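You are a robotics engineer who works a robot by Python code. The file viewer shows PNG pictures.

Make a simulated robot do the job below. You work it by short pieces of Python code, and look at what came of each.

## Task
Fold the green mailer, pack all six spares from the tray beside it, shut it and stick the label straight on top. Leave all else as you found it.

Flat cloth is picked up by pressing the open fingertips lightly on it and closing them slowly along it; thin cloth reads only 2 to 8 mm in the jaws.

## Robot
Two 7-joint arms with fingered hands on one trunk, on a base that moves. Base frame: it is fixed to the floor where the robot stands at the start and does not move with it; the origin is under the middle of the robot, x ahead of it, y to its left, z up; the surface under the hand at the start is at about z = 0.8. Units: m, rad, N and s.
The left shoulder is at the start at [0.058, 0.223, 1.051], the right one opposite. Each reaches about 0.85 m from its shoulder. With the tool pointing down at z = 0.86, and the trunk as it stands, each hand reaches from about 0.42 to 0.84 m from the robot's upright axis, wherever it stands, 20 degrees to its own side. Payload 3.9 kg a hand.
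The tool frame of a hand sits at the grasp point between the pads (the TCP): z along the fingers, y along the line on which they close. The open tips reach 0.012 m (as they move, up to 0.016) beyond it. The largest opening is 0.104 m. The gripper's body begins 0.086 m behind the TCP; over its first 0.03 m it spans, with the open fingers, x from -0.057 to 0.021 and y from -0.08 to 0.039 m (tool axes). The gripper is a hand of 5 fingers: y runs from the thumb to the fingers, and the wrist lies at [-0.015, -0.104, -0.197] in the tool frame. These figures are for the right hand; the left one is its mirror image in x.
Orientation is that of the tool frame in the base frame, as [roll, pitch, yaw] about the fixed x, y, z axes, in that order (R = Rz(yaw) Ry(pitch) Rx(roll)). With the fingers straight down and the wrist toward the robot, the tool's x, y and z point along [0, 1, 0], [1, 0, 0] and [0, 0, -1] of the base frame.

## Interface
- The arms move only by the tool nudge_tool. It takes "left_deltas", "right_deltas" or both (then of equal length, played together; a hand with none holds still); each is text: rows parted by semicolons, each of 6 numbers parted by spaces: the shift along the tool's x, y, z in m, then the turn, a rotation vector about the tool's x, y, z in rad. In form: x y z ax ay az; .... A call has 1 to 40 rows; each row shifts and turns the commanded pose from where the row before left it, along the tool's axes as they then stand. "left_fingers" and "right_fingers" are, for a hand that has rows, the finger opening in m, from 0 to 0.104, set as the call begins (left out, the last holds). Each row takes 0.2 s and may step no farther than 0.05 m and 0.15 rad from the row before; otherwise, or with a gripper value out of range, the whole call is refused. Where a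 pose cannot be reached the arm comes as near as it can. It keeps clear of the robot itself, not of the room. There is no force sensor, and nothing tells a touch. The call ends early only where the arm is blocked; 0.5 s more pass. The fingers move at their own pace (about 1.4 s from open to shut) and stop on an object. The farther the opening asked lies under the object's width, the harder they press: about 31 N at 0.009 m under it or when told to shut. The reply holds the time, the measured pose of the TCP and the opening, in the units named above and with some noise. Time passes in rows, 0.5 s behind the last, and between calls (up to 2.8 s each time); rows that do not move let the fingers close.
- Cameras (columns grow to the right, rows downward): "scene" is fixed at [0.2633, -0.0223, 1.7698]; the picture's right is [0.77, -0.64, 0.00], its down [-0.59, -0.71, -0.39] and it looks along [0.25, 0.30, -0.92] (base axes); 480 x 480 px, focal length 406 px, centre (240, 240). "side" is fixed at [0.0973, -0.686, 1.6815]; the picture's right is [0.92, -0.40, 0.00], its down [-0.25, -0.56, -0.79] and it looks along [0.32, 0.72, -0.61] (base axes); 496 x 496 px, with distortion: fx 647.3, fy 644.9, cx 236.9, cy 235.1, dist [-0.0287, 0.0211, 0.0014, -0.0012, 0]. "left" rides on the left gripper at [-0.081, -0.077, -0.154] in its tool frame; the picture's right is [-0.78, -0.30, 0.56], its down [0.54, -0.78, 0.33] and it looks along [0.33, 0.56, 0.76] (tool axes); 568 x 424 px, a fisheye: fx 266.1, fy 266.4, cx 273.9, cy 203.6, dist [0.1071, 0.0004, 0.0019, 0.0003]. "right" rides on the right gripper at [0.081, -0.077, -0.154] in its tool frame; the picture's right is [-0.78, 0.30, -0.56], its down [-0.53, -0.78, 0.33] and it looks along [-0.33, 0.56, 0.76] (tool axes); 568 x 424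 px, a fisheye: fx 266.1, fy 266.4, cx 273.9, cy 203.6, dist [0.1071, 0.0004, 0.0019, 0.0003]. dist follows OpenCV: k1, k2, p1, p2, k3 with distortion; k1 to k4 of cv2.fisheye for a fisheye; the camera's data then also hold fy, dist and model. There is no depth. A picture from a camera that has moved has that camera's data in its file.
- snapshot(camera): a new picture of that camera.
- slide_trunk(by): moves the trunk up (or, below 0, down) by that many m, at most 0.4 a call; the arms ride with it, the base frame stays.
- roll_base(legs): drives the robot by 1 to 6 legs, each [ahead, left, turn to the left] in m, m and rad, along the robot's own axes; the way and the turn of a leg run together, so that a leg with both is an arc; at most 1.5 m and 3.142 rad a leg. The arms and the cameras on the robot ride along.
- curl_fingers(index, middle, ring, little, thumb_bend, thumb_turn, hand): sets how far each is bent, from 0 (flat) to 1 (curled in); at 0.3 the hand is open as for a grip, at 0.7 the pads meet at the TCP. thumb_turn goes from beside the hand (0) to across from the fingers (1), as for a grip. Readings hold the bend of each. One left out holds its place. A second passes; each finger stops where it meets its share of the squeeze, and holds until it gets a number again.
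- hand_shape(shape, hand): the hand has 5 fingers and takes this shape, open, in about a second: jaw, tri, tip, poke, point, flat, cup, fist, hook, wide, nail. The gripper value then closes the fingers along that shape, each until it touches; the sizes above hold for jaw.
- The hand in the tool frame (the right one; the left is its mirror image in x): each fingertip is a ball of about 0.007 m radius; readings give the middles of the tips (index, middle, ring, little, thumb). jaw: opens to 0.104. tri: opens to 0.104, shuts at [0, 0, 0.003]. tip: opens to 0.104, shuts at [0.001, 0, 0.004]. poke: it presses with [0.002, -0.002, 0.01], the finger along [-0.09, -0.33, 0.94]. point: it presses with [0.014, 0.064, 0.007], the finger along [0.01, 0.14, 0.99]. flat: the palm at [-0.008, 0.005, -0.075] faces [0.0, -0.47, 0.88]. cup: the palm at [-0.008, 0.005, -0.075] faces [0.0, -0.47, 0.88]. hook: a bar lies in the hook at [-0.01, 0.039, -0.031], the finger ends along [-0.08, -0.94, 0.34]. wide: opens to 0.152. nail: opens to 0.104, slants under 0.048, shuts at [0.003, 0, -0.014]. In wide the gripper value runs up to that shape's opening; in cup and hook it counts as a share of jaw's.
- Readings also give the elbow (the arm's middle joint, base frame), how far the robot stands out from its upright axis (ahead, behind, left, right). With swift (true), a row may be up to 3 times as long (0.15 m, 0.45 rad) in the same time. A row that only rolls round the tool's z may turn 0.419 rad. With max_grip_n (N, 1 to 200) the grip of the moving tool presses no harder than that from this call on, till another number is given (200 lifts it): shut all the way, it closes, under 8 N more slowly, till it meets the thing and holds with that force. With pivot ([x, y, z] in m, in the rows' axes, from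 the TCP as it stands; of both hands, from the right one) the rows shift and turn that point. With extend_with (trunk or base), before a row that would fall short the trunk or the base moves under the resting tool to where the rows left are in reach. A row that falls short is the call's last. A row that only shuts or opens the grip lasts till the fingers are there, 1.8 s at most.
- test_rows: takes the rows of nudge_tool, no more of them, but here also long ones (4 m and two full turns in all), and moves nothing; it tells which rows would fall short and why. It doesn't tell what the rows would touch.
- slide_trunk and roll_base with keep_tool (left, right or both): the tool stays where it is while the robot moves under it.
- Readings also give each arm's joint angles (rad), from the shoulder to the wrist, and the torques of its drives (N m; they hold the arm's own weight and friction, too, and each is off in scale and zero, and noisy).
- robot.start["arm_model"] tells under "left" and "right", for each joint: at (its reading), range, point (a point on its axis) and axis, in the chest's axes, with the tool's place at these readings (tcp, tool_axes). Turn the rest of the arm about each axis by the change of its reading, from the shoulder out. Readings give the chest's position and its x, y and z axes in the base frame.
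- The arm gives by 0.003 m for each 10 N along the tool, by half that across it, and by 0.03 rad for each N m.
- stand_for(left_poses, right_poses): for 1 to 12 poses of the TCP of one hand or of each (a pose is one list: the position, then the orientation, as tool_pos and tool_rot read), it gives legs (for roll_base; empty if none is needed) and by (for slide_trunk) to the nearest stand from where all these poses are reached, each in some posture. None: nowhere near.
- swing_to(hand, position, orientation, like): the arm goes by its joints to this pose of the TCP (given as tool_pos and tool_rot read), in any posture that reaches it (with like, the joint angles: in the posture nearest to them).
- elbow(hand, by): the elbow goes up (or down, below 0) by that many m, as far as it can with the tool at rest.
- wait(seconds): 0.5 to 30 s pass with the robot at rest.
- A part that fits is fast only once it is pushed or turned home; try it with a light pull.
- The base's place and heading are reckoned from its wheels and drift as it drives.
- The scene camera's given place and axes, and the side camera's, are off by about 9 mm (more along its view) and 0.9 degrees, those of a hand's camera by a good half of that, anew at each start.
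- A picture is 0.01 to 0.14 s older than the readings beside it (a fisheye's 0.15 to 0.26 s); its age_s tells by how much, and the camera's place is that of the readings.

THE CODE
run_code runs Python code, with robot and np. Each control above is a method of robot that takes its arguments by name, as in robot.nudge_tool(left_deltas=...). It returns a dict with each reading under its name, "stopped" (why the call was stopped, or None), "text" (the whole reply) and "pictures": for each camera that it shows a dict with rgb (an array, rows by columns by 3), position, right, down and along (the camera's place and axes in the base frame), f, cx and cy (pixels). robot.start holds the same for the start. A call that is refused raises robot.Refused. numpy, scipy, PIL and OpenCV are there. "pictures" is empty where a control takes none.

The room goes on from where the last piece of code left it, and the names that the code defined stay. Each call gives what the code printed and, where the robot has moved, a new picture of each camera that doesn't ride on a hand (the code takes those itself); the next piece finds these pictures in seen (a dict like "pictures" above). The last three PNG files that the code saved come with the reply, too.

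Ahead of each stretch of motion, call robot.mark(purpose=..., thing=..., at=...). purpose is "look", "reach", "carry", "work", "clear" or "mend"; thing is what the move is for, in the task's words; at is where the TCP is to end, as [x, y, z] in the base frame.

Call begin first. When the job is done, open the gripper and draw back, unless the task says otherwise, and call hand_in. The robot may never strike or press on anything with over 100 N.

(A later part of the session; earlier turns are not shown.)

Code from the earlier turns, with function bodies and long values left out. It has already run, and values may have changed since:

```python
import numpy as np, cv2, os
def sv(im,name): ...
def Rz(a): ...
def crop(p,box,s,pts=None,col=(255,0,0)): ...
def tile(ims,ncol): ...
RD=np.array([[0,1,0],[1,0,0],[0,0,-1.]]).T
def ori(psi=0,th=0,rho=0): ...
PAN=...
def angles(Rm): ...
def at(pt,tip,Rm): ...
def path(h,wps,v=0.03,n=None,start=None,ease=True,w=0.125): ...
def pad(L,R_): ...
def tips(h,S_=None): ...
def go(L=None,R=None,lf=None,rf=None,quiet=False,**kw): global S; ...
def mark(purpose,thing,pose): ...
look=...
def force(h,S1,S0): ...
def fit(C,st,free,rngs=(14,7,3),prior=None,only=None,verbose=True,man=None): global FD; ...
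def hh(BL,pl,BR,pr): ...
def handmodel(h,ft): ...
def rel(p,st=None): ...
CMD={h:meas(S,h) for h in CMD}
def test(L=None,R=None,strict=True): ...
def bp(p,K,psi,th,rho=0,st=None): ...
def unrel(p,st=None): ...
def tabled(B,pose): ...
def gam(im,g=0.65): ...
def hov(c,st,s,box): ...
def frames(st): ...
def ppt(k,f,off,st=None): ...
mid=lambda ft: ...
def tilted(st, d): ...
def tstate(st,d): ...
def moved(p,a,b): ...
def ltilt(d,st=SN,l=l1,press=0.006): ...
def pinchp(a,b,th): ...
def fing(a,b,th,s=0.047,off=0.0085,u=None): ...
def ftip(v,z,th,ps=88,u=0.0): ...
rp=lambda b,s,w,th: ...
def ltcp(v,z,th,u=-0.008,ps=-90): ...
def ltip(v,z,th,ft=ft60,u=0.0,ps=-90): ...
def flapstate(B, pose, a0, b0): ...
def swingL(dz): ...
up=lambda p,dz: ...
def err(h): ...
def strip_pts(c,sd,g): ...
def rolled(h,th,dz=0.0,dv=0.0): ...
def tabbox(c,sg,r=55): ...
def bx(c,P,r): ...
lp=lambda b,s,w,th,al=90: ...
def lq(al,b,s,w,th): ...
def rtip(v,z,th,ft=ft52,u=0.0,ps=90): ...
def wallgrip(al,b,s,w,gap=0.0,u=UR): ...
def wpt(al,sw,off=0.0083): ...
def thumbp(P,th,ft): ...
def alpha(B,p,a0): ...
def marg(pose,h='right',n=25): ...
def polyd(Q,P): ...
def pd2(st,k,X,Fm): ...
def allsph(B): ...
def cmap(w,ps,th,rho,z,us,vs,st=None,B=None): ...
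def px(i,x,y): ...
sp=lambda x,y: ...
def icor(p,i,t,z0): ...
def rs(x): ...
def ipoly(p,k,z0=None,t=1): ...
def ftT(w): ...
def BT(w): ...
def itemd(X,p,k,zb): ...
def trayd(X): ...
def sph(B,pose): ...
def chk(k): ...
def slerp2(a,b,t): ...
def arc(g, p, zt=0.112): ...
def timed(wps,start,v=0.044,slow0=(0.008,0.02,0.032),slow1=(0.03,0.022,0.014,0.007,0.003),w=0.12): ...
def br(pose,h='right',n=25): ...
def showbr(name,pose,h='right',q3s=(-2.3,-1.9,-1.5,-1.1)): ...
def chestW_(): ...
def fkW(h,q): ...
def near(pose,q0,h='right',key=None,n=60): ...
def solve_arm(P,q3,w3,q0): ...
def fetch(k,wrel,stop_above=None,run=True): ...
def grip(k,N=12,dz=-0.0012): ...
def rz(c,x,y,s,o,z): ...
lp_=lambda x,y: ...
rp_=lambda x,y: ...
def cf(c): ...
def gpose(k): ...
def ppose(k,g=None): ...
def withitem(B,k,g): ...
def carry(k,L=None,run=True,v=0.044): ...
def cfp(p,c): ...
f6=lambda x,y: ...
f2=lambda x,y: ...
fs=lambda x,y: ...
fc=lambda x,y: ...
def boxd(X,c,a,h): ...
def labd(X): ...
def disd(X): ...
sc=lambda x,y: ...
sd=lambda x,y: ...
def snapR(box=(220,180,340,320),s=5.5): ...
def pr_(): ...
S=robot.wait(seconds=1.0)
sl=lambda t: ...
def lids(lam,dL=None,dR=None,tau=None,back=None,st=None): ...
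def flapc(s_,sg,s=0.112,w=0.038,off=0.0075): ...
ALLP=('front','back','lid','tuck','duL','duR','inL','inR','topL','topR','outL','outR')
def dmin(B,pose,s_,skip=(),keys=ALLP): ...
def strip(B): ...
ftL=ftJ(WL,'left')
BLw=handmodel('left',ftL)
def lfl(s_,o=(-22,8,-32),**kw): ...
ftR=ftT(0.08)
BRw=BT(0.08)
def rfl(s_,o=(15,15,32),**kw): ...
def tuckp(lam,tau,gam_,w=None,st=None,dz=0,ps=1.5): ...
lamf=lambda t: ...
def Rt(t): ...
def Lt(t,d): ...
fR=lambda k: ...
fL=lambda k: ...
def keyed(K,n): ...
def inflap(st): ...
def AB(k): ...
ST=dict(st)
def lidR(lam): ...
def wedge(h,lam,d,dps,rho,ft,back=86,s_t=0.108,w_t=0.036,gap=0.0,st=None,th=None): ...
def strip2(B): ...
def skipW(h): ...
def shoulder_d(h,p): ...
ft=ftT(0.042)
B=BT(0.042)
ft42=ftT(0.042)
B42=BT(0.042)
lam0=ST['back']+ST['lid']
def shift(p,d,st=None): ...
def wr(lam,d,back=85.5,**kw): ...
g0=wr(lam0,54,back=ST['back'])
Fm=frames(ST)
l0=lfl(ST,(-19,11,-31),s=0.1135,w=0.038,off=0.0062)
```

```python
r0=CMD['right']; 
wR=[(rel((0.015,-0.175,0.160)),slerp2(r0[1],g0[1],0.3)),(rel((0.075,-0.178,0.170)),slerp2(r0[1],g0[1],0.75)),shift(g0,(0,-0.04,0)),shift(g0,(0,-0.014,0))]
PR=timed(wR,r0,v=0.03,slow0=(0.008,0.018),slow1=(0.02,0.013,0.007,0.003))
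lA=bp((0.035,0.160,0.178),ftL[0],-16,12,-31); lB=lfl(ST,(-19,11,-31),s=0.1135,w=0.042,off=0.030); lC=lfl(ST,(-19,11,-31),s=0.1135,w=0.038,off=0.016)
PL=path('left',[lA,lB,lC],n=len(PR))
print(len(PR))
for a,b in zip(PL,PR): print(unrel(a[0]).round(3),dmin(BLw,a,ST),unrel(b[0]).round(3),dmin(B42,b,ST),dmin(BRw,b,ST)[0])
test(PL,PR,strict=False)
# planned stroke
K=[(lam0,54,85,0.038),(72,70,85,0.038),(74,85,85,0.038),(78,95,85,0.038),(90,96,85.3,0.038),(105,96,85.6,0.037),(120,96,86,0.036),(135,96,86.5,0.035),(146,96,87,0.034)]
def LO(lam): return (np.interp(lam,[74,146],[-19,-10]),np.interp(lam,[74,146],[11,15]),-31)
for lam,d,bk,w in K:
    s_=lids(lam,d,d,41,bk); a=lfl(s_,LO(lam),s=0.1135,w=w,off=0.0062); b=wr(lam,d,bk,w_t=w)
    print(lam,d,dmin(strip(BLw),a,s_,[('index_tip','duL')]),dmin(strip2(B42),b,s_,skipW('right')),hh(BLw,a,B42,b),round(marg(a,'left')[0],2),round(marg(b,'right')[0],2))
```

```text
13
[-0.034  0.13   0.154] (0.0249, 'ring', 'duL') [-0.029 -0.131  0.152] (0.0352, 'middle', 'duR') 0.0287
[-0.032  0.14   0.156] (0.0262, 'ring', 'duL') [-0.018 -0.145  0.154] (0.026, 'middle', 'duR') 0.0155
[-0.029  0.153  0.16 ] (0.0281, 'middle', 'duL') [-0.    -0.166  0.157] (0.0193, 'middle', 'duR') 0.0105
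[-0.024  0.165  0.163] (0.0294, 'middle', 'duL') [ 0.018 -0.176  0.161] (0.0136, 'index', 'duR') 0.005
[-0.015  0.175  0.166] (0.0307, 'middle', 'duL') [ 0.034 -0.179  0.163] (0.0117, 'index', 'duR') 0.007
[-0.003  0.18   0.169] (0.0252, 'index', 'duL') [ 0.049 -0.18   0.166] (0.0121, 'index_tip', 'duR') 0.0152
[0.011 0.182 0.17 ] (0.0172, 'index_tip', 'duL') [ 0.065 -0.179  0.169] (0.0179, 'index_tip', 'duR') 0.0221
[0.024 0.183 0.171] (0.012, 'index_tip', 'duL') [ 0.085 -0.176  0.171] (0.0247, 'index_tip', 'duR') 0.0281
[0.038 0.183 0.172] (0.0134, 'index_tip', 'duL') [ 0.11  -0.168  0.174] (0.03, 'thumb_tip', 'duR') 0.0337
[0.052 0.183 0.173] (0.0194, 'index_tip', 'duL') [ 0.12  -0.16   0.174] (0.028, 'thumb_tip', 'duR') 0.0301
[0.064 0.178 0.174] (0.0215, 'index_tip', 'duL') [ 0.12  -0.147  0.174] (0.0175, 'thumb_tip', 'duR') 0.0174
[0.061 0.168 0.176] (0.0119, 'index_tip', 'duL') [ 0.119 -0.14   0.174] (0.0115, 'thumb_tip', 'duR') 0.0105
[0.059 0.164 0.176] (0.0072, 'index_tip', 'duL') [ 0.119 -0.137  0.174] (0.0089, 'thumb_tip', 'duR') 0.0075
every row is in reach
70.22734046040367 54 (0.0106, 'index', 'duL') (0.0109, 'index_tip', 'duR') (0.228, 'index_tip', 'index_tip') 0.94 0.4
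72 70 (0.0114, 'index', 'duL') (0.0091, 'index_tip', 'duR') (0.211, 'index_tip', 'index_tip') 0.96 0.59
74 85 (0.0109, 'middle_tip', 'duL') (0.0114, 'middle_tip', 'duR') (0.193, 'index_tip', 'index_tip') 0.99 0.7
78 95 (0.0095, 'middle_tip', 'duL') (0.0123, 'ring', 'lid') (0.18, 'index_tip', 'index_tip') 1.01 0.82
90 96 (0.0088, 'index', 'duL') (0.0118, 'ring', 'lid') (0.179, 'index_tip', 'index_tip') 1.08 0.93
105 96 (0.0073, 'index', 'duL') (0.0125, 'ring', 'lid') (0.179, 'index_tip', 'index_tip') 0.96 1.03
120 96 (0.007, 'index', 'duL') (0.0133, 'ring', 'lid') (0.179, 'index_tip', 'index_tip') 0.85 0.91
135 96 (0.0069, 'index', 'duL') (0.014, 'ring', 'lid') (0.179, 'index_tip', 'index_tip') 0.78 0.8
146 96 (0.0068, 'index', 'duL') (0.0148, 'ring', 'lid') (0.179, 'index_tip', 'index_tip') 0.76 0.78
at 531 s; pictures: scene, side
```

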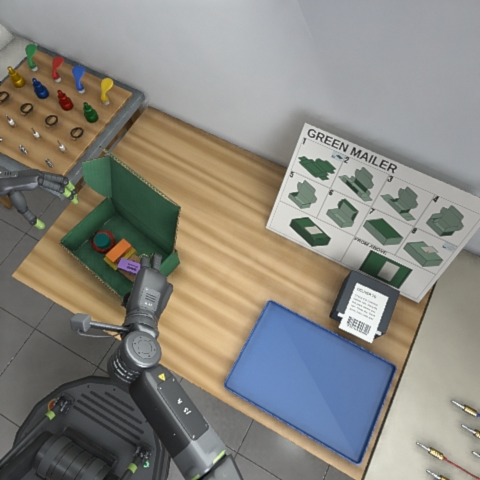

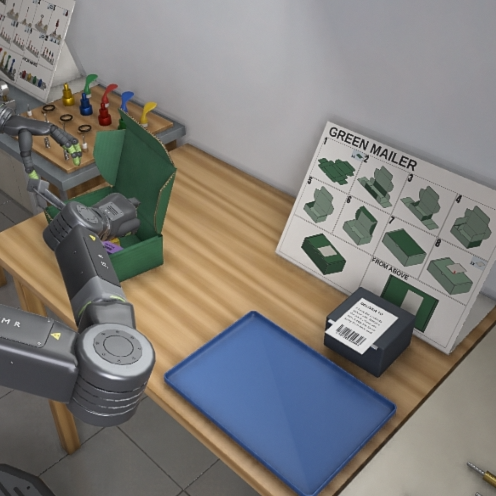

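```python
wR=[(rel((0.008,-0.183,0.160)),slerp2(r0[1],g0[1],0.3)),(rel((0.075,-0.183,0.170)),slerp2(r0[1],g0[1],0.75)),shift(g0,(0,-0.04,0)),shift(g0,(0,-0.014,0))]
PR=timed(wR,r0,v=0.03,slow0=(0.008,0.018),slow1=(0.02,0.013,0.007,0.003))
lA=bp((0.035,0.163,0.178),ftL[0],-16,12,-31); lB=lfl(ST,(-19,11,-31),s=0.1135,w=0.046,off=0.030)
PL=path('left',[lA,lB,lC],n=len(PR))
assert min(dmin(BLw,a,ST)[0] for a in PL)>0.006 and min(dmin(B42,a,ST)[0] for a in PR)>0.008
test(PL,PR)
mark('reach','lid and dust flaps of the green mailer',PR[-1])
go(PL,PR,rf=0.042)
print(np.array(S['right_fingertips']))
C=look()
ST1=fit(C,ST,['x','y','yaw','back','front','lid','tuck','duL','duR'],rngs=(12,6,3),prior={'back':3,'front':3,'x':0.01},only=('base','front','back','lid','tuck','duL','duR','outL','outR'))
sv(tile([hov('left',ST1,1.6,(0,0,568,424)),hov('right',ST1,1.6,(0,0,568,424))],2),'b.png')
```

```text
t 534.2 stopped None chest [-0.57   0.016  0.391] [-0.305, 0.086]
left [0.0814 0.2183 0.1773] [-29.6  10.8 -31. ] err mm [-0.8  1.1  1.3] mrad [1. 3. 0.] w 0.0815 jaw [0.39, 0.39, 0.39, 0.4, 0.39, 0.99] 
   q [1.239, 0.658, -1.054, 0.962, 1.972, -1.021, -0.384] tau [17.03, 2.65, 6.42, 2.52, 0.76, 0.48, -0.02] elb [-0.28  0.43  0.3 ]
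right [ 0.0851 -0.089   0.1746] [ 20.5 -17.5  69.7] err mm [-0.3  0.7  0.4] mrad [-7.  4.  1.] w 0.0424 tri [0.54, 0.54, 0.95, 0.96, 0.53, 1.0] 
   q [1.286, 0.363, -1.134, 0.478, 2.279, -1.244, 0.075] tau [21.97, 1.35, 3.33, 2.8, 0.89, 0.22, 0.01] elb [-0.23 -0.3   0.3 ]
[[ 0.0094  0.0282  0.004 ]
 [-0.0095  0.028   0.0047]
 [-0.0245 -0.0072 -0.0546]
 [-0.0373 -0.0078 -0.0622]
 [ 0.     -0.0287  0.0025]]
fit {'left': 85, 'right': 105, 'scene': 92, 'side': 55} med 0.2 x=-6.3(0.6) y=66.8(0.6) yaw=-10.8(0.1) back=85.1(0.6) front=86.2(0.4) lid=-14.5(0.8) tuck=38.5(0.5) duL=51.5(0.7) duR=53.5(0.7)
at 534 s; pictures: scene, side, b.png
```

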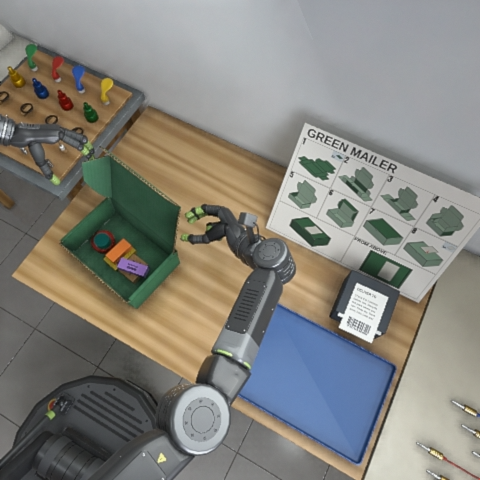

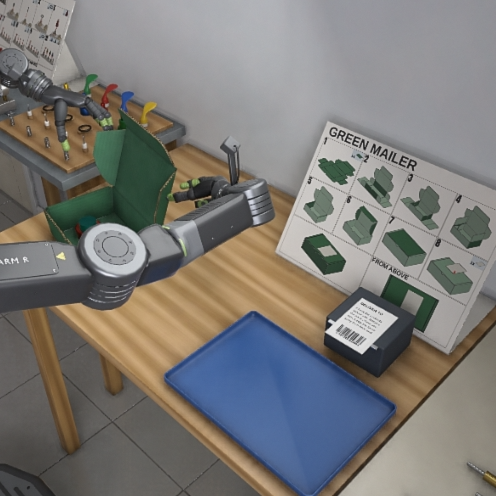

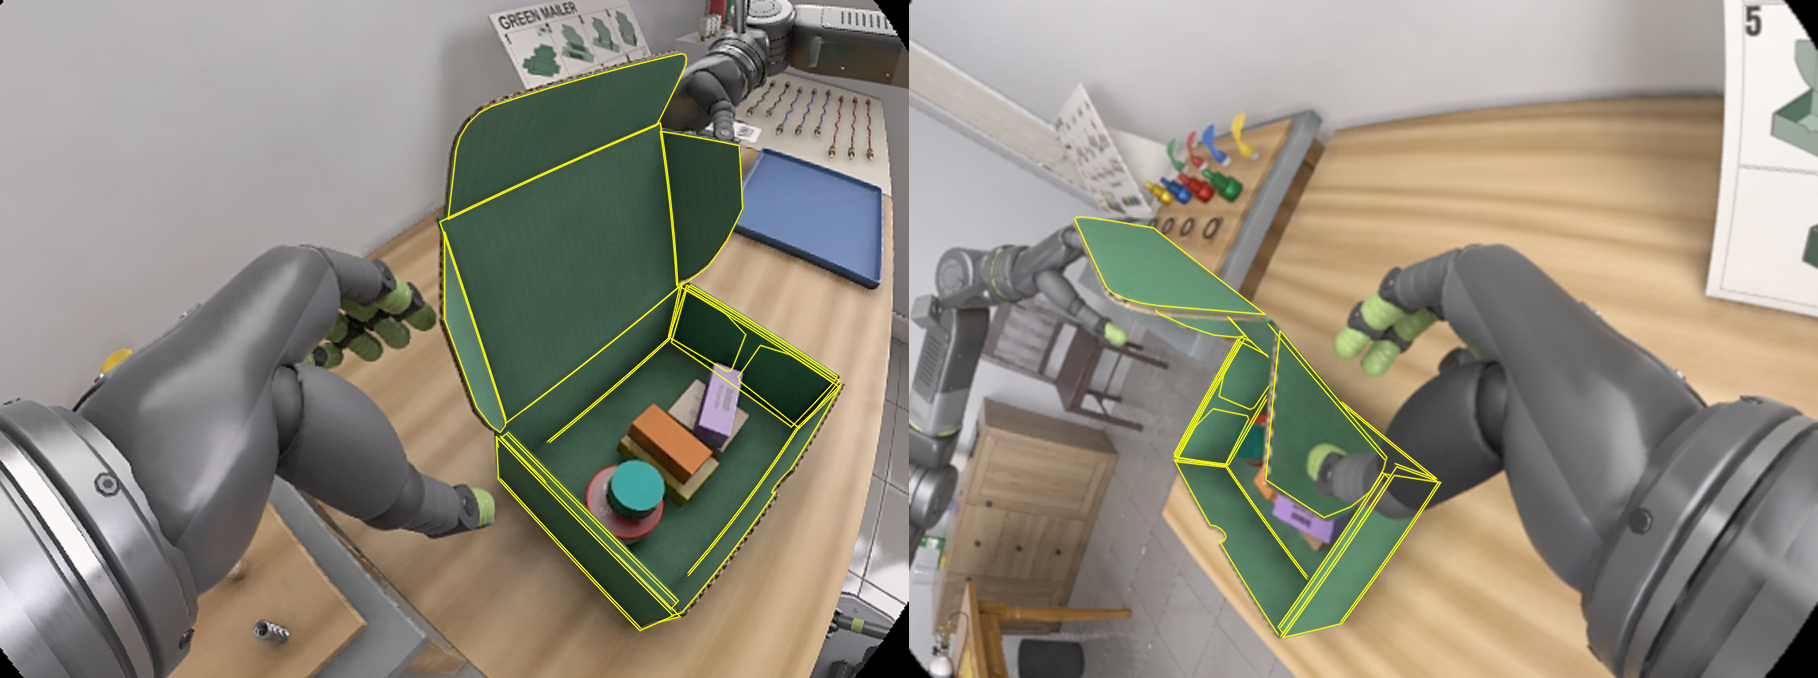

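```python
ST=dict(ST1); lam0=ST['back']+ST['lid']
ft42=np.array(S['right_fingertips']); ft42[:2]=[[0.0092,0.0275,0.004],[-0.009,0.028,0.0045]]; B42=handmodel('right',ft42)
th0=wedge('right',90,96,0,30,ft42,back=85.5,w_t=0.038)[2]; print(th0)
def wr(lam,d,back=85.5,**kw): return wedge('right',lam,d,0,30,ft42,back=back,w_t=kw.pop('w_t',0.038),th=kw.pop('th',th0),**kw)[0]
K=[(lam0,53,85.1,0.038),(71,61,85.1,0.038),(72,70,85.1,0.038),(73,79,85.1,0.038),(75,87,85.2,0.038),(78,93,85.2,0.038),(82,96,85.3,0.038),(87,96,85.4,0.038),(92,96,85.5,0.038),(97,96,85.6,0.0375),(102,96,85.7,0.037),(106,96,85.8,0.037),(109,96,85.9,0.037),(110,96,85.9,0.037)]
PL=[];PR=[]
for lam,d,bk,w in K:
    s_=lids(lam,d,d,39,bk); PL.append(lfl(s_,LO(lam),s=0.1135,w=w,off=0.0062)); PR.append(wr(lam,d,bk,w_t=w))
test(PL,PR)
S0=S
mark('work','lid and dust flaps of the green mailer',PR[-1])
go(PL,PR)
print(force('left',S,S0),force('right',S,S0))
C=look()
FR=['x','y','yaw','back','front','lid','tuck','duL','duR']; ON=('base','front','back','lid','tuck','duL','duR','outL','outR')
ST1=fit(C,lids(110,96,96,39,85.9),FR,rngs=(16,10,6,3),prior={'back':3,'front':3,'x':0.01},only=ON)
inflap(ST1)
sv(tile([hov('left',ST1,1.6,(0,0,568,424)),hov('right',ST1,1.6,(0,0,568,424))],2),'b.png')
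```

```text
59.284119958964745
t 537.5 stopped None chest [-0.57   0.016  0.39 ] [-0.305, 0.086]
left [-0.0159  0.2012  0.155 ] [-25.2  13.1 -31.3] err mm [0.8 2.2 0.8] mrad [-6.  1.  0.] w 0.0801 jaw [0.4, 0.39, 0.39, 0.4, 0.39, 0.99] 
   q [1.059, 0.984, -1.119, 1.6, 1.852, -0.674, -0.051] tau [13.26, 3.46, 7.74, 2.36, 0.64, 0.62, -0.08] elb [-0.36  0.5   0.3 ]
right [ 0.0058 -0.0354  0.1711] [21.6 16.8 49.4] err mm [-2.3 -0.1  1.2] mrad [-3.  4.  1.] w 0.0406 tri [0.54, 0.54, 0.95, 0.96, 0.56, 1.0] 
   q [1.066, 0.74, -1.18, 1.499, 2.03, -0.485, -0.038] tau [17.63, 1.11, 5.87, 2.95, 0.54, 0.62, 0.06] elb [-0.31 -0.41  0.27]
[ 0.6  0.4 -0.5] [ 2.1  1.  -0.4]
fit {'left': 37, 'right': 91, 'scene': 64, 'side': 35} med 0.29 x=-9.4(0.6) y=65.2(0.6) yaw=-11.6(0.1) back=82.7(0.7) front=87.2(0.4) lid=27.8(1.0) tuck=37.1(1.0) duL=97.4(2.1) duR=100.5(0.8)
L [ 0.1153  0.0376 -0.0121] R [0.1175 0.0016 0.0345]
at 538 s; pictures: scene, side, b.png
```

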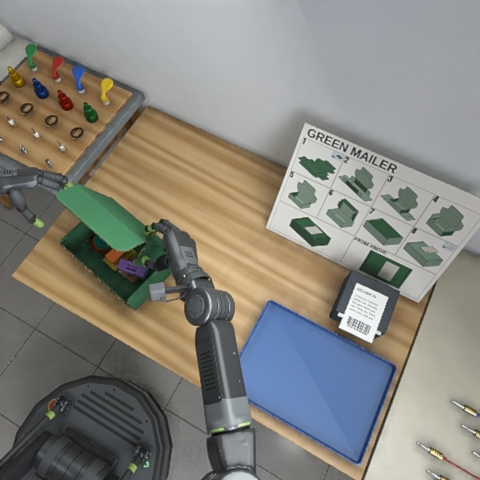

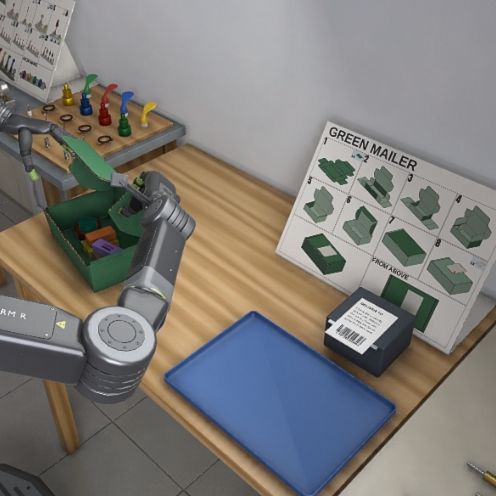

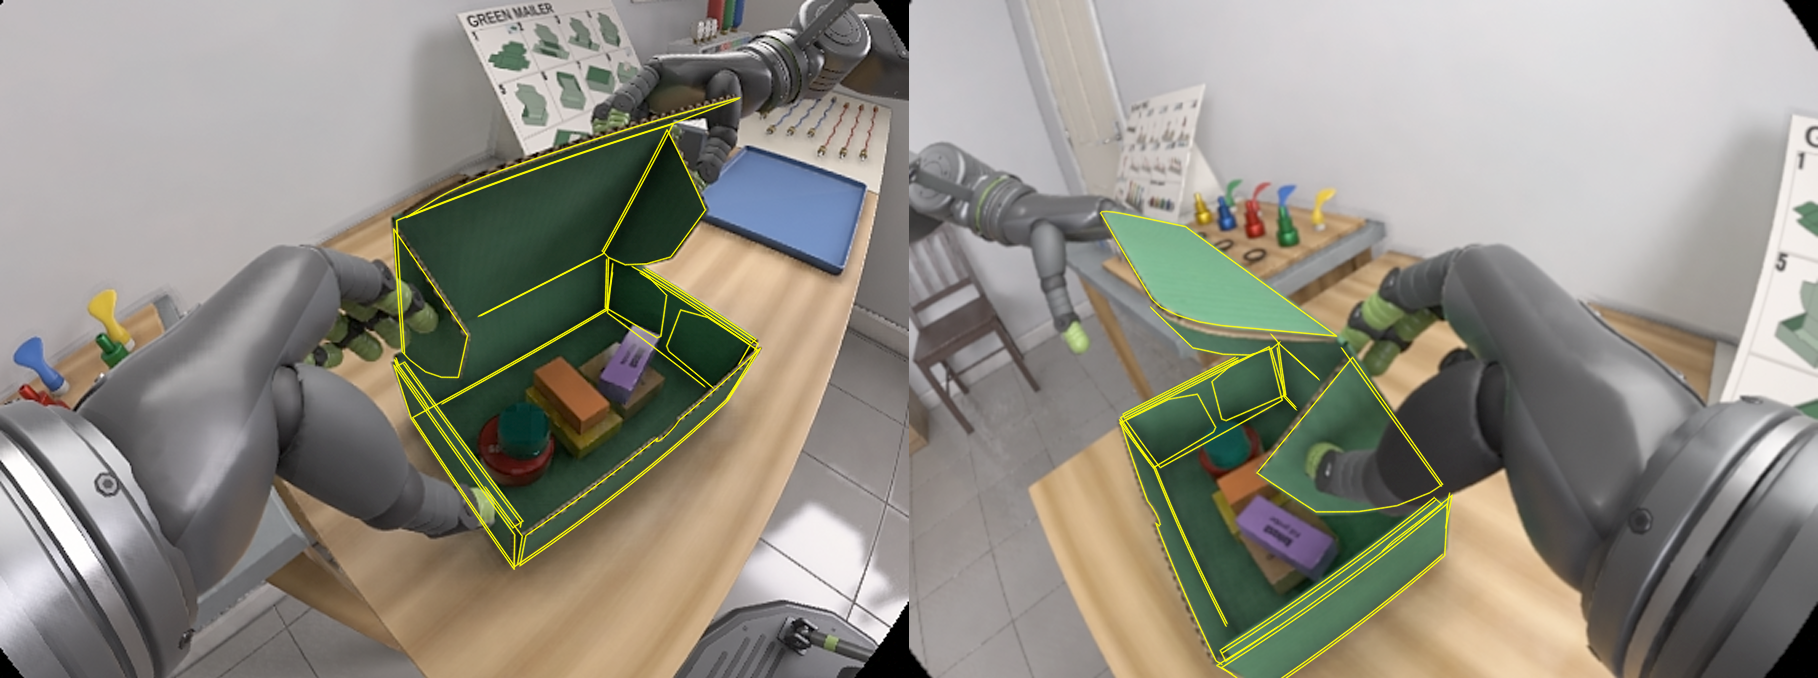

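```python
sv(tile([gam(crop(C['left'],(220,110,330,260),6),0.6),hov('left',ST1,6,(220,110,330,260))],2),'a.png')
sv(tile([gam(crop(C['right'],(90,170,360,350),3.5),0.7),gam(crop(C['left'],(350,60,490,200),4.5),0.6)],2),'b.png')
print(np.array(S['left_fingertips'])); print(np.array(S['right_fingertips']))
Fm=frames(ST1)
for k in('duL','duR'):
    P=np.array([[*q,0] for q in PAN[k][3]]); print(k,unrel(P@Fm[k][0].T+Fm[k][1],ST1).round(4).tolist())
T=tips('right'); print('thumb in flap',((T[4]-Fm['duR'][1])@Fm['duR'][0]-[0.1478,-0.1075,0]).round(4),'fingers in lid',((T[:2]-Fm['lid'][1])@Fm['lid'][0]-[0.1478,0,0]).round(4))
```

```text
[[-0.0056  0.0463  0.0038]
 [ 0.0105  0.0473  0.0035]
 [ 0.0272  0.0481 -0.0002]
 [ 0.0418  0.047  -0.014 ]
 [ 0.0001 -0.0477  0.0031]]
[[ 0.0094  0.0282  0.004 ]
 [-0.0095  0.028   0.0047]
 [-0.0245 -0.0072 -0.0546]
 [-0.0373 -0.0078 -0.0622]
 [ 0.0005 -0.0278  0.0043]]
duL [[0.0844, 0.1075, 0.0738], [0.0749, 0.1063, 0.0724], [0.0514, 0.1037, 0.0785], [0.0275, 0.1015, 0.0941], [0.005, 0.0997, 0.1145], [-0.0136, 0.0997, 0.1641], [0.0352, 0.1075, 0.2049]]
duR [[0.0844, -0.1075, 0.0738], [0.0749, -0.1058, 0.0724], [0.0516, -0.1021, 0.0786], [0.0279, -0.099, 0.0943], [0.0055, -0.0965, 0.1147], [-0.0132, -0.0965, 0.1643], [0.0352, -0.1075, 0.2049]]
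thumb in flap [ 0.1102 -0.0373 -0.0061] fingers in lid [[ 0.1175 -0.0738 -0.0078]
 [ 0.1007 -0.0814 -0.0121]]
at 538 s; pictures: a.png, b.png
```

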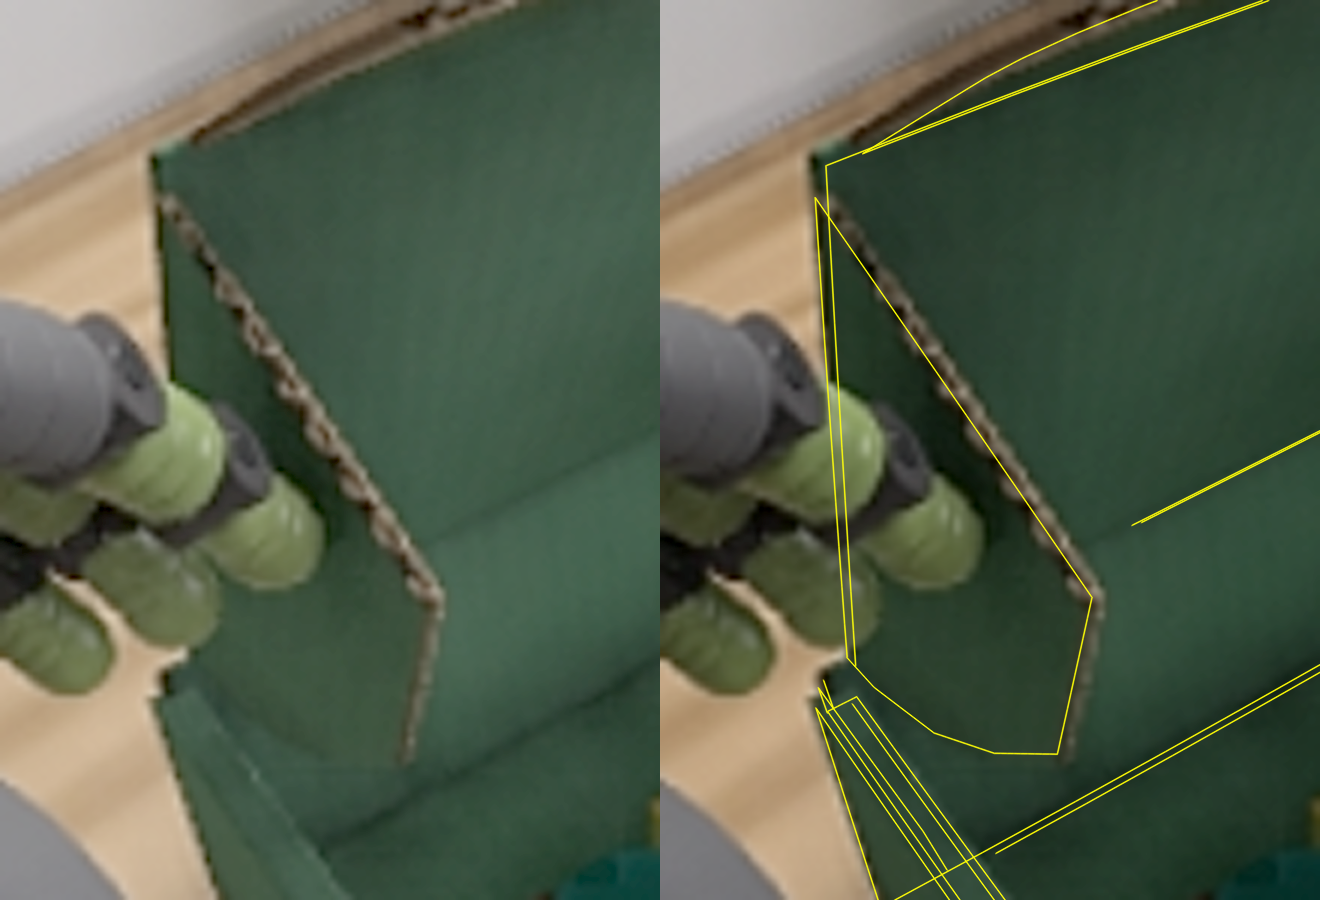

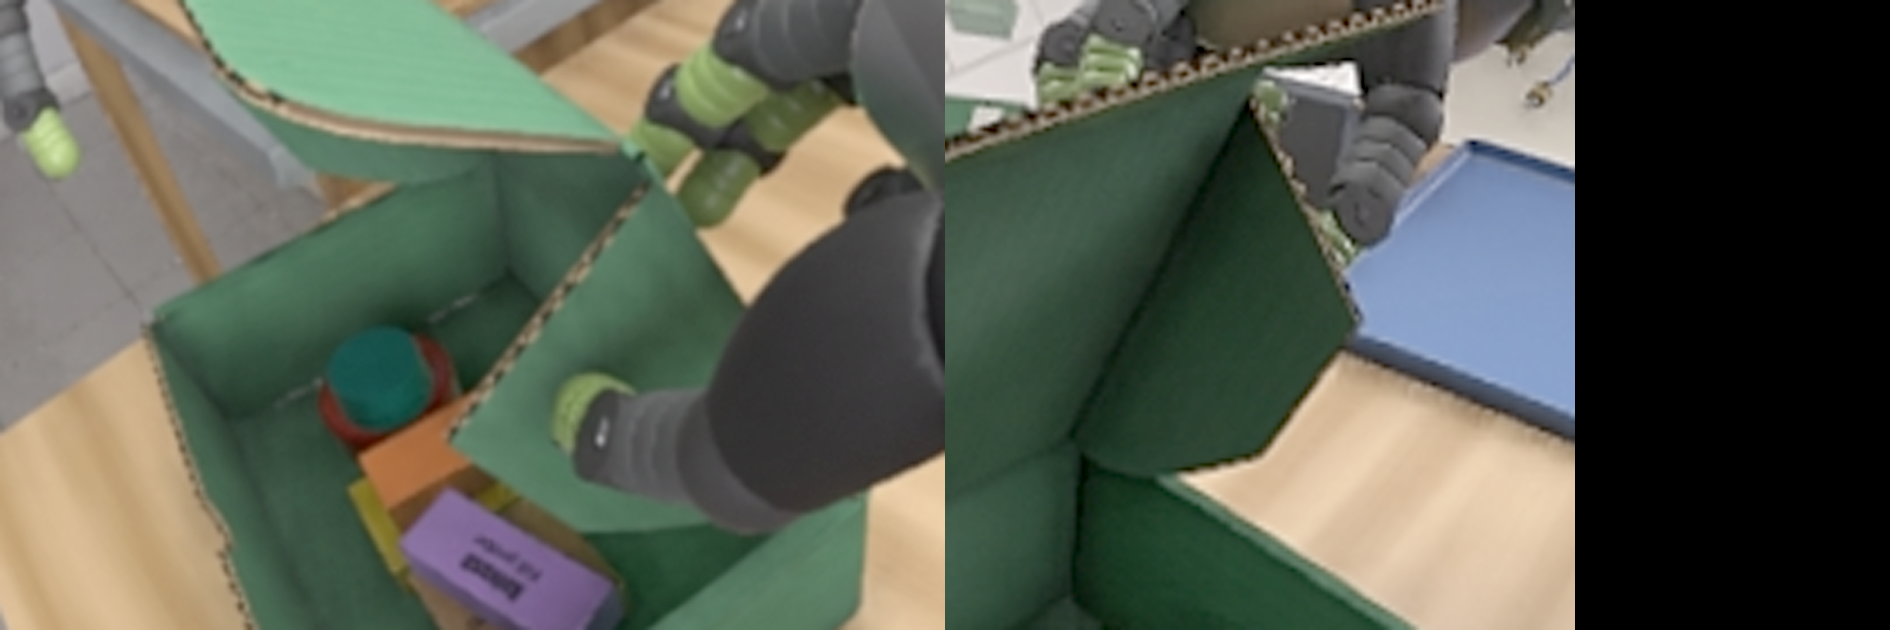

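```python
K=[(112,96,85.9,0.037),(116,96,85.9,0.0365),(121,96,85.9,0.036),(126,96,85.9,0.036),(131,96,85.9,0.0355),(136,96,85.9,0.035),(140,96,85.9,0.0345),(143,96,85.9,0.034),(144,96,85.9,0.034)]
PL=[];PR=[]
for lam,d,bk,w in K:
    s_=lids(lam,d,d,39,bk); PL.append(lfl(s_,LO(lam),s=0.1135,w=w,off=0.0062)); PR.append(wr(lam,d,bk,w_t=w))
test(PL,PR)
mark('work','lid and dust flaps of the green mailer',PR[-1])
go(PL,PR)
print(force('left',S,S0),force('right',S,S0))
C=look()
ST2=fit(C,lids(144,96,98,38,84,st=ST1),FR,rngs=(16,10,6,3),prior={'back':3,'front':3,'x':0.01},only=ON)
inflap(ST2)
sv(tile([hov('left',ST2,1.6,(0,0,568,424)),hov('right',ST2,1.6,(0,0,568,424))],2),'b.png')
```

```text
t 540.0 stopped None chest [-0.571  0.016  0.39 ] [-0.305, 0.086]
left [-0.0539  0.2062  0.0983] [-21.2  14.9 -31.1] err mm [1.6 2.9 0.6] mrad [-2.  0. -3.] w 0.081 jaw [0.39, 0.39, 0.39, 0.4, 0.39, 0.99] 
   q [0.913, 1.082, -1.187, 1.742, 1.766, -0.424, -0.01] tau [11.03, 4.81, 7.71, 2.89, 0.42, 0.67, -0.07] elb [-0.4   0.52  0.29]
right [-0.0381 -0.0284  0.1291] [34.5 43.8 24.8] err mm [-1.7 -1.3  0.7] mrad [-4.  4. -1.] w 0.0423 tri [0.53, 0.54, 0.95, 0.96, 0.55, 1.0] 
   q [0.642, 0.747, -0.918, 1.738, 1.916, -0.213, -0.695] tau [14.03, 2.58, 4.78, 3.89, 0.15, 0.5, 0.01] elb [-0.37 -0.42  0.19]
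[-0.2  1.2 -0.6] [-2.7 -4.2  0. ]
fit {'left': 18, 'right': 58, 'scene': 56, 'side': 37} med 0.23 x=-6.3(0.7) y=66.7(0.6) yaw=-11.5(0.2) back=83.4(0.5) front=85.1(0.5) lid=59.2(0.7) tuck=37.5(0.9) duL=99.2(4.2) duR=94.7(2.7)
L [ 0.1159  0.0377 -0.0118] R [0.1189 0.0046 0.03  ]
at 540 s; pictures: scene, side, b.png
```

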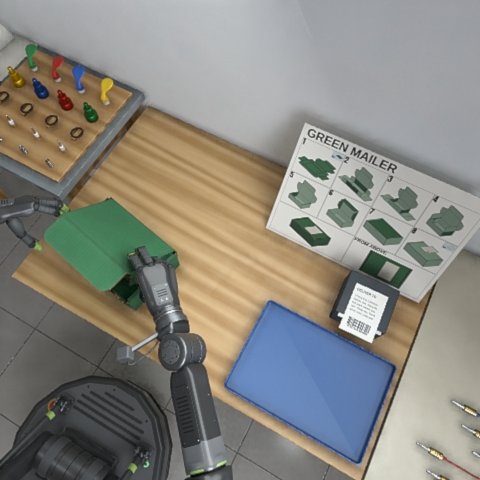

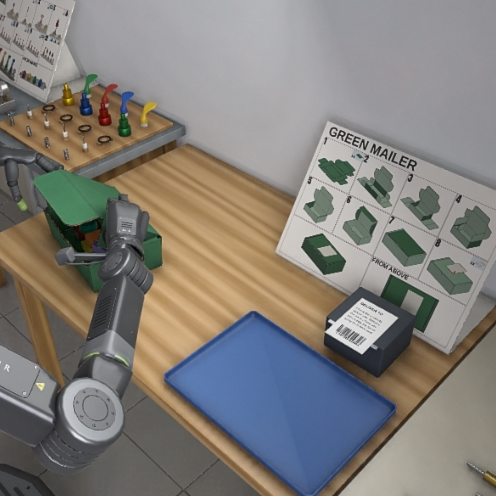

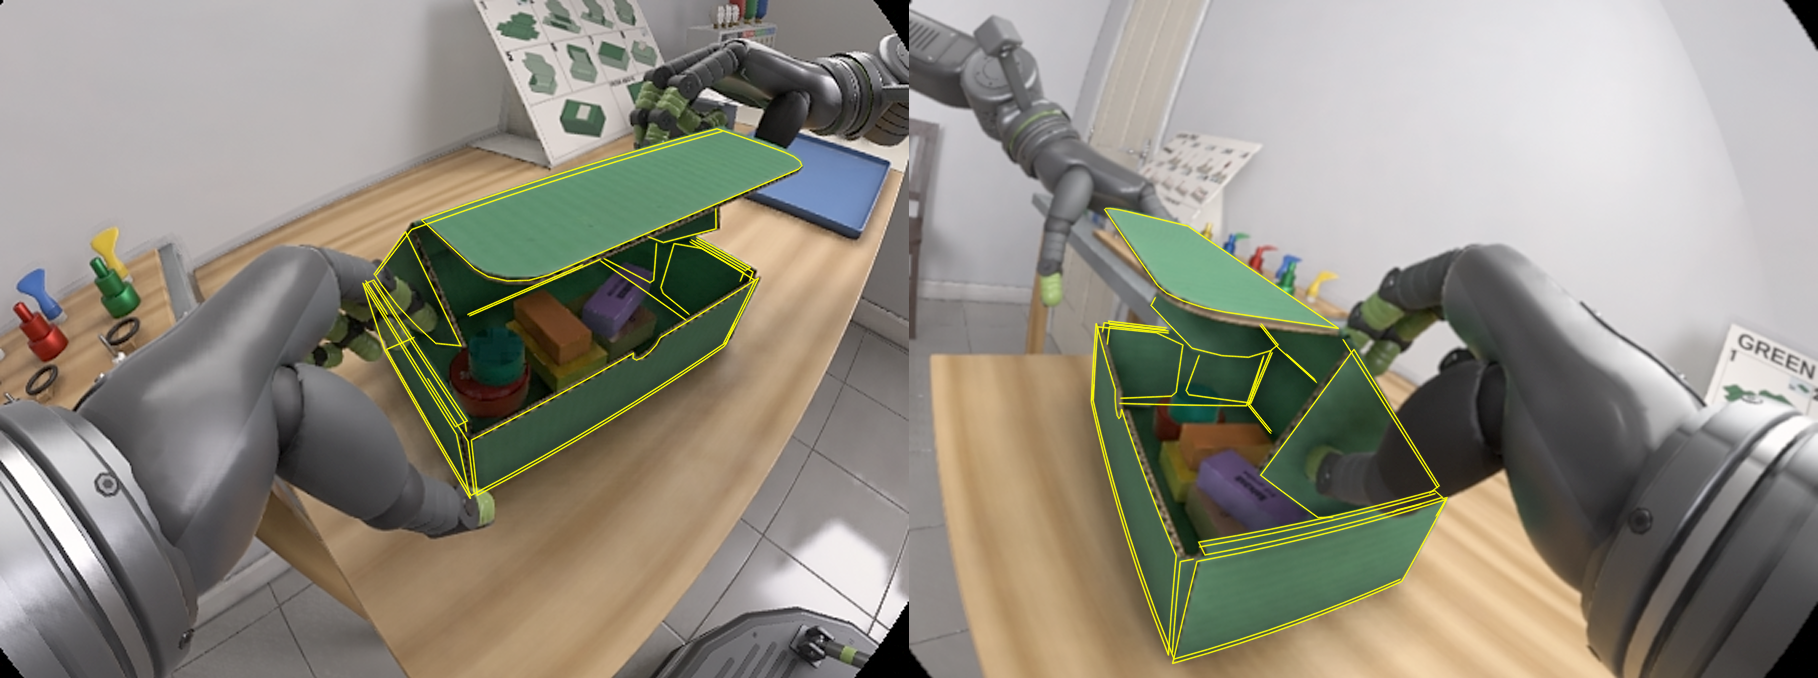

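```python
ST=dict(ST2); ST['duL']=ST['duR']=90
Fm=frames(ST); T=tips('right'); I0=((T[:2]-Fm['lid'][1])@Fm['lid'][0]-[0.1478,0,0]); print('fingers in lid',I0.round(4))
Tc=ft42@CMD['right'][1].T+CMD['right'][0]; Ic=((Tc[:2]-Fm['lid'][1])@Fm['lid'][0]-[0.1478,0,0]); print('cmd',Ic.round(4))
lam1=ST['back']+ST['lid']
Rl=lambda lam,st=None: Rz(np.radians((st or ST)['yaw']))@lidR(lam)
print(angles(Rl(lam1).T@CMD['right'][1]))
def rlid(lam,o,s=0.118,v=-0.078,off=0.0068,back=None,st=None):
    s_=lids(lam,back=back,st=st); Rm=Rl(lam,st)@ori(*o); n=Rl(lam,st)[:,2]
    p=at(rel(ppt('lid',(0.1478+s,v),off,s_),s_),ft42[0],Rm)
    dz=((ft42[1]-ft42[0])@Rm.T)@n
    return (p[0]-n*min(dz,0),Rm)
def ltk(lam,tau,o,w=0.051,v=0.02,off=0.0075,back=None,st=None):
    s_=lids(lam,tau=tau,back=back,st=st); return bp(ppt('tuck',(0.2975+w,v),off,s_),ftL[4],*o,st=s_)
for o in [(90,59.3,-30),(88,45,-25),(85,30,-20),(82,15,-15),(80,-5,-10),(70,-5,-10),(70,-5,-20)]:
    for lam in (143,164,180):
        p=rlid(lam,o); s_=lids(lam,tau=40 if lam<150 else 95)
        print(o,lam,angles(p[1]),dmin(strip2(B42),p,s_,[('index_tip','lid'),('middle_tip','lid')]),round(marg(p,'right')[0],2),end=' | ')
    print()
OT=(-10,25,-15)
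for lam,tau,w in [(143,38,.051),(143,60,.051),(144,80,.051),(145,98,.051),(152,98,.047),(158,98,.038),(164,98,.026)]:
    a=ltk(lam,tau,OT,w); s_=lids(lam,tau=tau); b=rlid(lam,(80,-5,-10))
    tip=ppt('tuck',(0.3625,0),0,s_)
    print(lam,tau,'thumb',unrel(a[1]@ftL[4]+a[0]).round(3),'tip',tip.round(3),dmin(strip2(BLw),a,s_,[('thumb_tip','tuck')]),hh(BLw,a,B42,b),round(marg(a,'left')[0],2))
```

```text
fingers in lid [[ 0.1189 -0.078  -0.0071]
 [ 0.1023 -0.0856 -0.0119]]
cmd [[ 0.1173 -0.0769 -0.0069]
 [ 0.1013 -0.0839 -0.0122]]
[ 93.   58.8 -32.8]
(90, 59.3, -30) 143 [33.1 43.4 25.9] (-0.005, 'thumb_tip', 'duR') 0.77 | (90, 59.3, -30) 164 [53.6 55.7 -0.7] (-0.008, 'thumb_tip', 'inR') 0.83 | (90, 59.3, -30) 180 [ 78.5  59.3 -30. ] (-0.008, 'thumb_tip', 'inR') 0.98 | 
(88, 45, -25) 143 [46.2 33.4 21.1] (0.0049, 'thumb_tip', 'duR') 0.87 | (88, 45, -25) 164 [61.3 42.3 -3.1] (-0.0052, 'thumb_tip', 'outR') 0.78 | (88, 45, -25) 180 [ 76.5  45.  -25. ] (-0.0061, 'thumb_tip', 'outR') 0.83 | 
(85, 30, -20) 143 [55.7 20.7 19.9] (0.0127, 'thumb_tip', 'duR') 1.01 | (85, 30, -20) 164 [64.8 27.4 -2. ] (0.0089, 'thumb_tip', 'topR') 0.78 | (85, 30, -20) 180 [ 73.5  30.  -20. ] (0.0017, 'thumb_tip', 'outR') 0.72 | 
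(82, 15, -15) 143 [63.1  7.2 21.9] (0.0161, 'index', 'lid') 0.92 | (82, 15, -15) 164 [66.6 12.2  1.2] (0.0161, 'index', 'lid') 0.85 | (82, 15, -15) 180 [ 70.5  15.  -15. ] (0.0061, 'thumb_tip', 'outR') 0.7 | 
(80, -5, -10) 143 [ 73.5 -10.   27. ] (0.0115, 'index', 'lid') 0.64 | (80, -5, -10) 164 [70.2 -7.6  5.9] (0.0115, 'index', 'lid') 0.91 | (80, -5, -10) 180 [ 68.5  -5.  -10. ] (0.0115, 'index', 'lid') 0.82 | 
(70, -5, -10) 143 [ 65.3 -15.9  26. ] (0.0115, 'index', 'lid') 0.68 | (70, -5, -10) 164 [ 60.5 -10.2   5.3] (0.0115, 'index', 'lid') 0.92 | (70, -5, -10) 180 [ 58.5  -5.  -10. ] (0.0115, 'index', 'lid') 0.76 | 
(70, -5, -20) 143 [ 65.3 -15.9  16. ] (0.0108, 'index', 'lid') 0.77 | (70, -5, -20) 164 [ 60.5 -10.2  -4.7] (0.0108, 'index', 'lid') 0.88 | (70, -5, -20) 180 [ 58.5  -5.  -20. ] (0.0108, 'index', 'lid') 0.67 | 
143 38 thumb [-0.086  0.02   0.168] tip [-0.1  -0.    0.16] (0.0204, 'thumb', 'tuck') (0.049, 'index_tip', 'index') 0.45
143 60 thumb [-0.085  0.02   0.148] tip [-0.095 -0.     0.136] (0.0223, 'thumb', 'tuck') (0.04, 'index_tip', 'index') 0.47
144 80 thumb [-0.078  0.02   0.129] tip [-0.083  0.     0.114] (0.0205, 'thumb', 'tuck') (0.036, 'index_tip', 'index') 0.52
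145 98 thumb [-0.068  0.02   0.115] tip [-0.067 -0.     0.099] (0.0162, 'thumb', 'tuck') (0.037, 'index_tip', 'middle') 0.58
152 98 thumb [-0.071  0.02   0.1  ] tip [-0.07 -0.    0.08] (0.014, 'thumb', 'tuck') (0.037, 'index_tip', 'middle') 0.59
158 98 thumb [-0.071  0.02   0.092] tip [-0.07  -0.     0.064] (0.0119, 'thumb', 'tuck') (0.037, 'index_tip', 'middle') 0.6
164 98 thumb [-0.07   0.02   0.087] tip [-0.068 -0.     0.048] (0.0097, 'thumb', 'tuck') (0.038, 'index_tip', 'middle') 0.61
at 540 s; pictures: none, as the robot has not moved
```

```python
OT=(-10,25,-19); OR=(82,8,-14)
l0=CMD['left']; lT=ltk(lam1,38,OT,0.051,v=0.025,off=0.015)
def thumbat(p,t): return at(rel(p),ftL[4],slerp2(l0[1],lT[1],t))
print(unrel(l0[1]@ftL[4]+l0[0]).round(3))
wL=[shift(l0,(-0.004,0.02,0.012)),thumbat((-0.115,0.158,0.15),0.3),thumbat((-0.10,0.115,0.188),0.65),thumbat((-0.088,0.05,0.192),0.95),lT]
PL=timed(wL,l0,v=0.034,slow0=(0.006,0.014,0.024),slow1=(0.022,0.013,0.007,0.003))
n=len(PL); print(n)
o0=np.array([93,58.8,-32.8]); wt=np.r_[0.5,np.ones(6),0.7,0.3]; t=np.cumsum(wt)/wt.sum()
PR=[rlid(lam1,o0+(np.array(OR)-o0)*x,s=0.1173,v=-0.0769,off=0.0069) for x in t]
PL,PR=pad(PL,PR)
for a,b in zip(PL,PR): print(unrel(a[0]).round(3),dmin(BLw,a,ST),dmin(strip2(B42),b,ST,[('index_tip','lid'),('middle_tip','lid')]),hh(BLw,a,B42,b)[0])
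test(PL,PR)
```

```text
[-0.121  0.13   0.083]
12
[-0.077  0.129  0.1  ] (-0.001, 'index_tip', 'duL') (-0.0033, 'thumb_tip', 'duR') 0.183
[-0.079  0.142  0.106] (0.0111, 'index_tip', 'duL') (0.0015, 'thumb_tip', 'duR') 0.194
[-0.078  0.148  0.129] (0.0175, 'index_tip', 'duL') (0.0057, 'thumb_tip', 'duR') 0.194
[-0.072  0.151  0.159] (0.0243, 'index_tip', 'lid') (0.0093, 'thumb_tip', 'duR') 0.195
[-0.066  0.142  0.187] (0.0376, 'index_tip', 'lid') (0.0122, 'thumb_tip', 'duR') 0.186
[-0.059  0.118  0.204] (0.0274, 'thumb_tip', 'tuck') (0.0145, 'thumb_tip', 'duR') 0.161
[-0.053  0.089  0.211] (0.0194, 'thumb_tip', 'tuck') (0.016, 'index', 'lid') 0.131
[-0.048  0.058  0.213] (0.021, 'thumb_tip', 'tuck') (0.0152, 'index', 'lid') 0.102
[-0.045  0.037  0.212] (0.0193, 'thumb_tip', 'tuck') (0.0148, 'index', 'lid') 0.082
[-0.044  0.026  0.205] (0.0119, 'thumb_tip', 'tuck') (0.0148, 'index', 'lid') 0.07
[-0.043  0.021  0.201] (0.0073, 'thumb_tip', 'tuck') (0.0148, 'index', 'lid') 0.063
[-0.043  0.018  0.199] (0.0053, 'thumb_tip', 'tuck') (0.0148, 'index', 'lid') 0.06
at 540 s; pictures: scene, side
```

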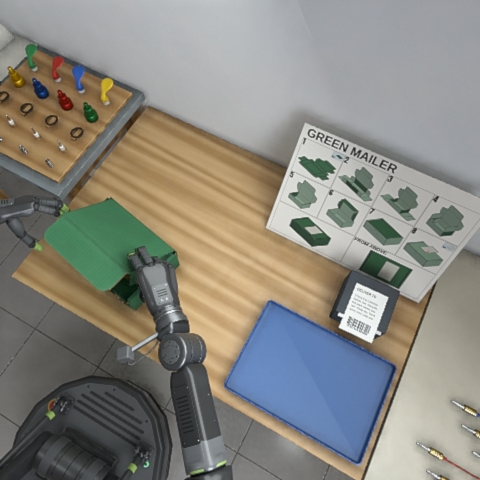

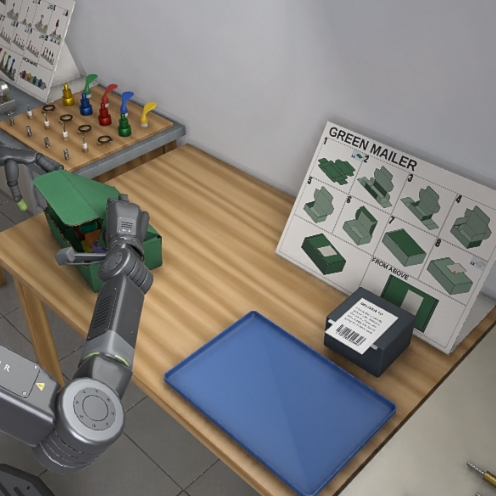

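```python
mark('reach','tuck flap of the green mailer',PL[-1])
go(PL,PR)
C=look()
ST3=fit(C,ST,FR,rngs=(16,10,6,3),prior={'back':3,'front':3,'x':0.01,'duL':3,'duR':3},only=ON)
sv(tile([hov('left',ST3,1.6,(0,0,568,424)),hov('right',ST3,1.6,(0,0,568,424))],2),'b.png')
def inl(st):
    Fm=frames(st); print('R fingers in lid',((tips('right')[:2]-Fm['lid'][1])@Fm['lid'][0]-[0.1478,0,0]).round(4).tolist(),'L thumb in tuck',((tips('left')[4]-Fm['tuck'][1])@Fm['tuck'][0]-[0.2975,0,0]).round(4),'lam',round(st['back']+st['lid'],1),'tip',ppt('tuck',(0.3625,0),0,st).round(4),'front top',ppt('front',(-0.1478,0),0,st).round(4))
inl(ST3)
```

```text
t 543.5 stopped None chest [-0.571  0.016  0.39 ] [-0.305, 0.086]
left [-0.0465  0.0939  0.2006] [-21.5  24.8 -19.1] err mm [-1.5  0.6  2. ] mrad [0. 4. 1.] w 0.081 jaw [0.39, 0.39, 0.39, 0.4, 0.39, 0.99] 
   q [1.038, 0.88, -1.117, 2.053, 0.71, -0.716, 0.948] tau [12.26, 3.09, 7.36, 2.23, -0.38, 0.86, -0.03] elb [-0.34  0.48  0.28]
right [-0.0301 -0.0364  0.1481] [67.1  1.6 23.1] err mm [-2.8  0.6  1.1] mrad [ 2.  1. -4.] w 0.0429 tri [0.53, 0.54, 0.95, 0.96, 0.53, 1.0] 
   q [1.302, 0.485, -1.248, 1.176, 1.927, -1.227, -0.492] tau [19.18, 0.16, 5.65, 1.59, 0.57, 0.38, -0.06] elb [-0.24 -0.34  0.31]
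fit {'left': 38, 'right': 50, 'scene': 42, 'side': 25} med 0.27 x=-6.8(0.6) y=65.6(0.5) yaw=-11.5(0.2) back=83.6(0.6) front=85.1(0.5) lid=59.6(0.9) tuck=38.3(1.2) duL=89.8(3.0) duR=90.0(3.0)
R fingers in lid [[0.1188, -0.0737, -0.0088], [0.1015, -0.0783, -0.0114]] L thumb in tuck [ 0.0502  0.0261 -0.0187] lam 143.2 tip [-0.1005 -0.      0.1588] front top [-0.0826  0.      0.0711]
at 543 s; pictures: scene, side, b.png
```

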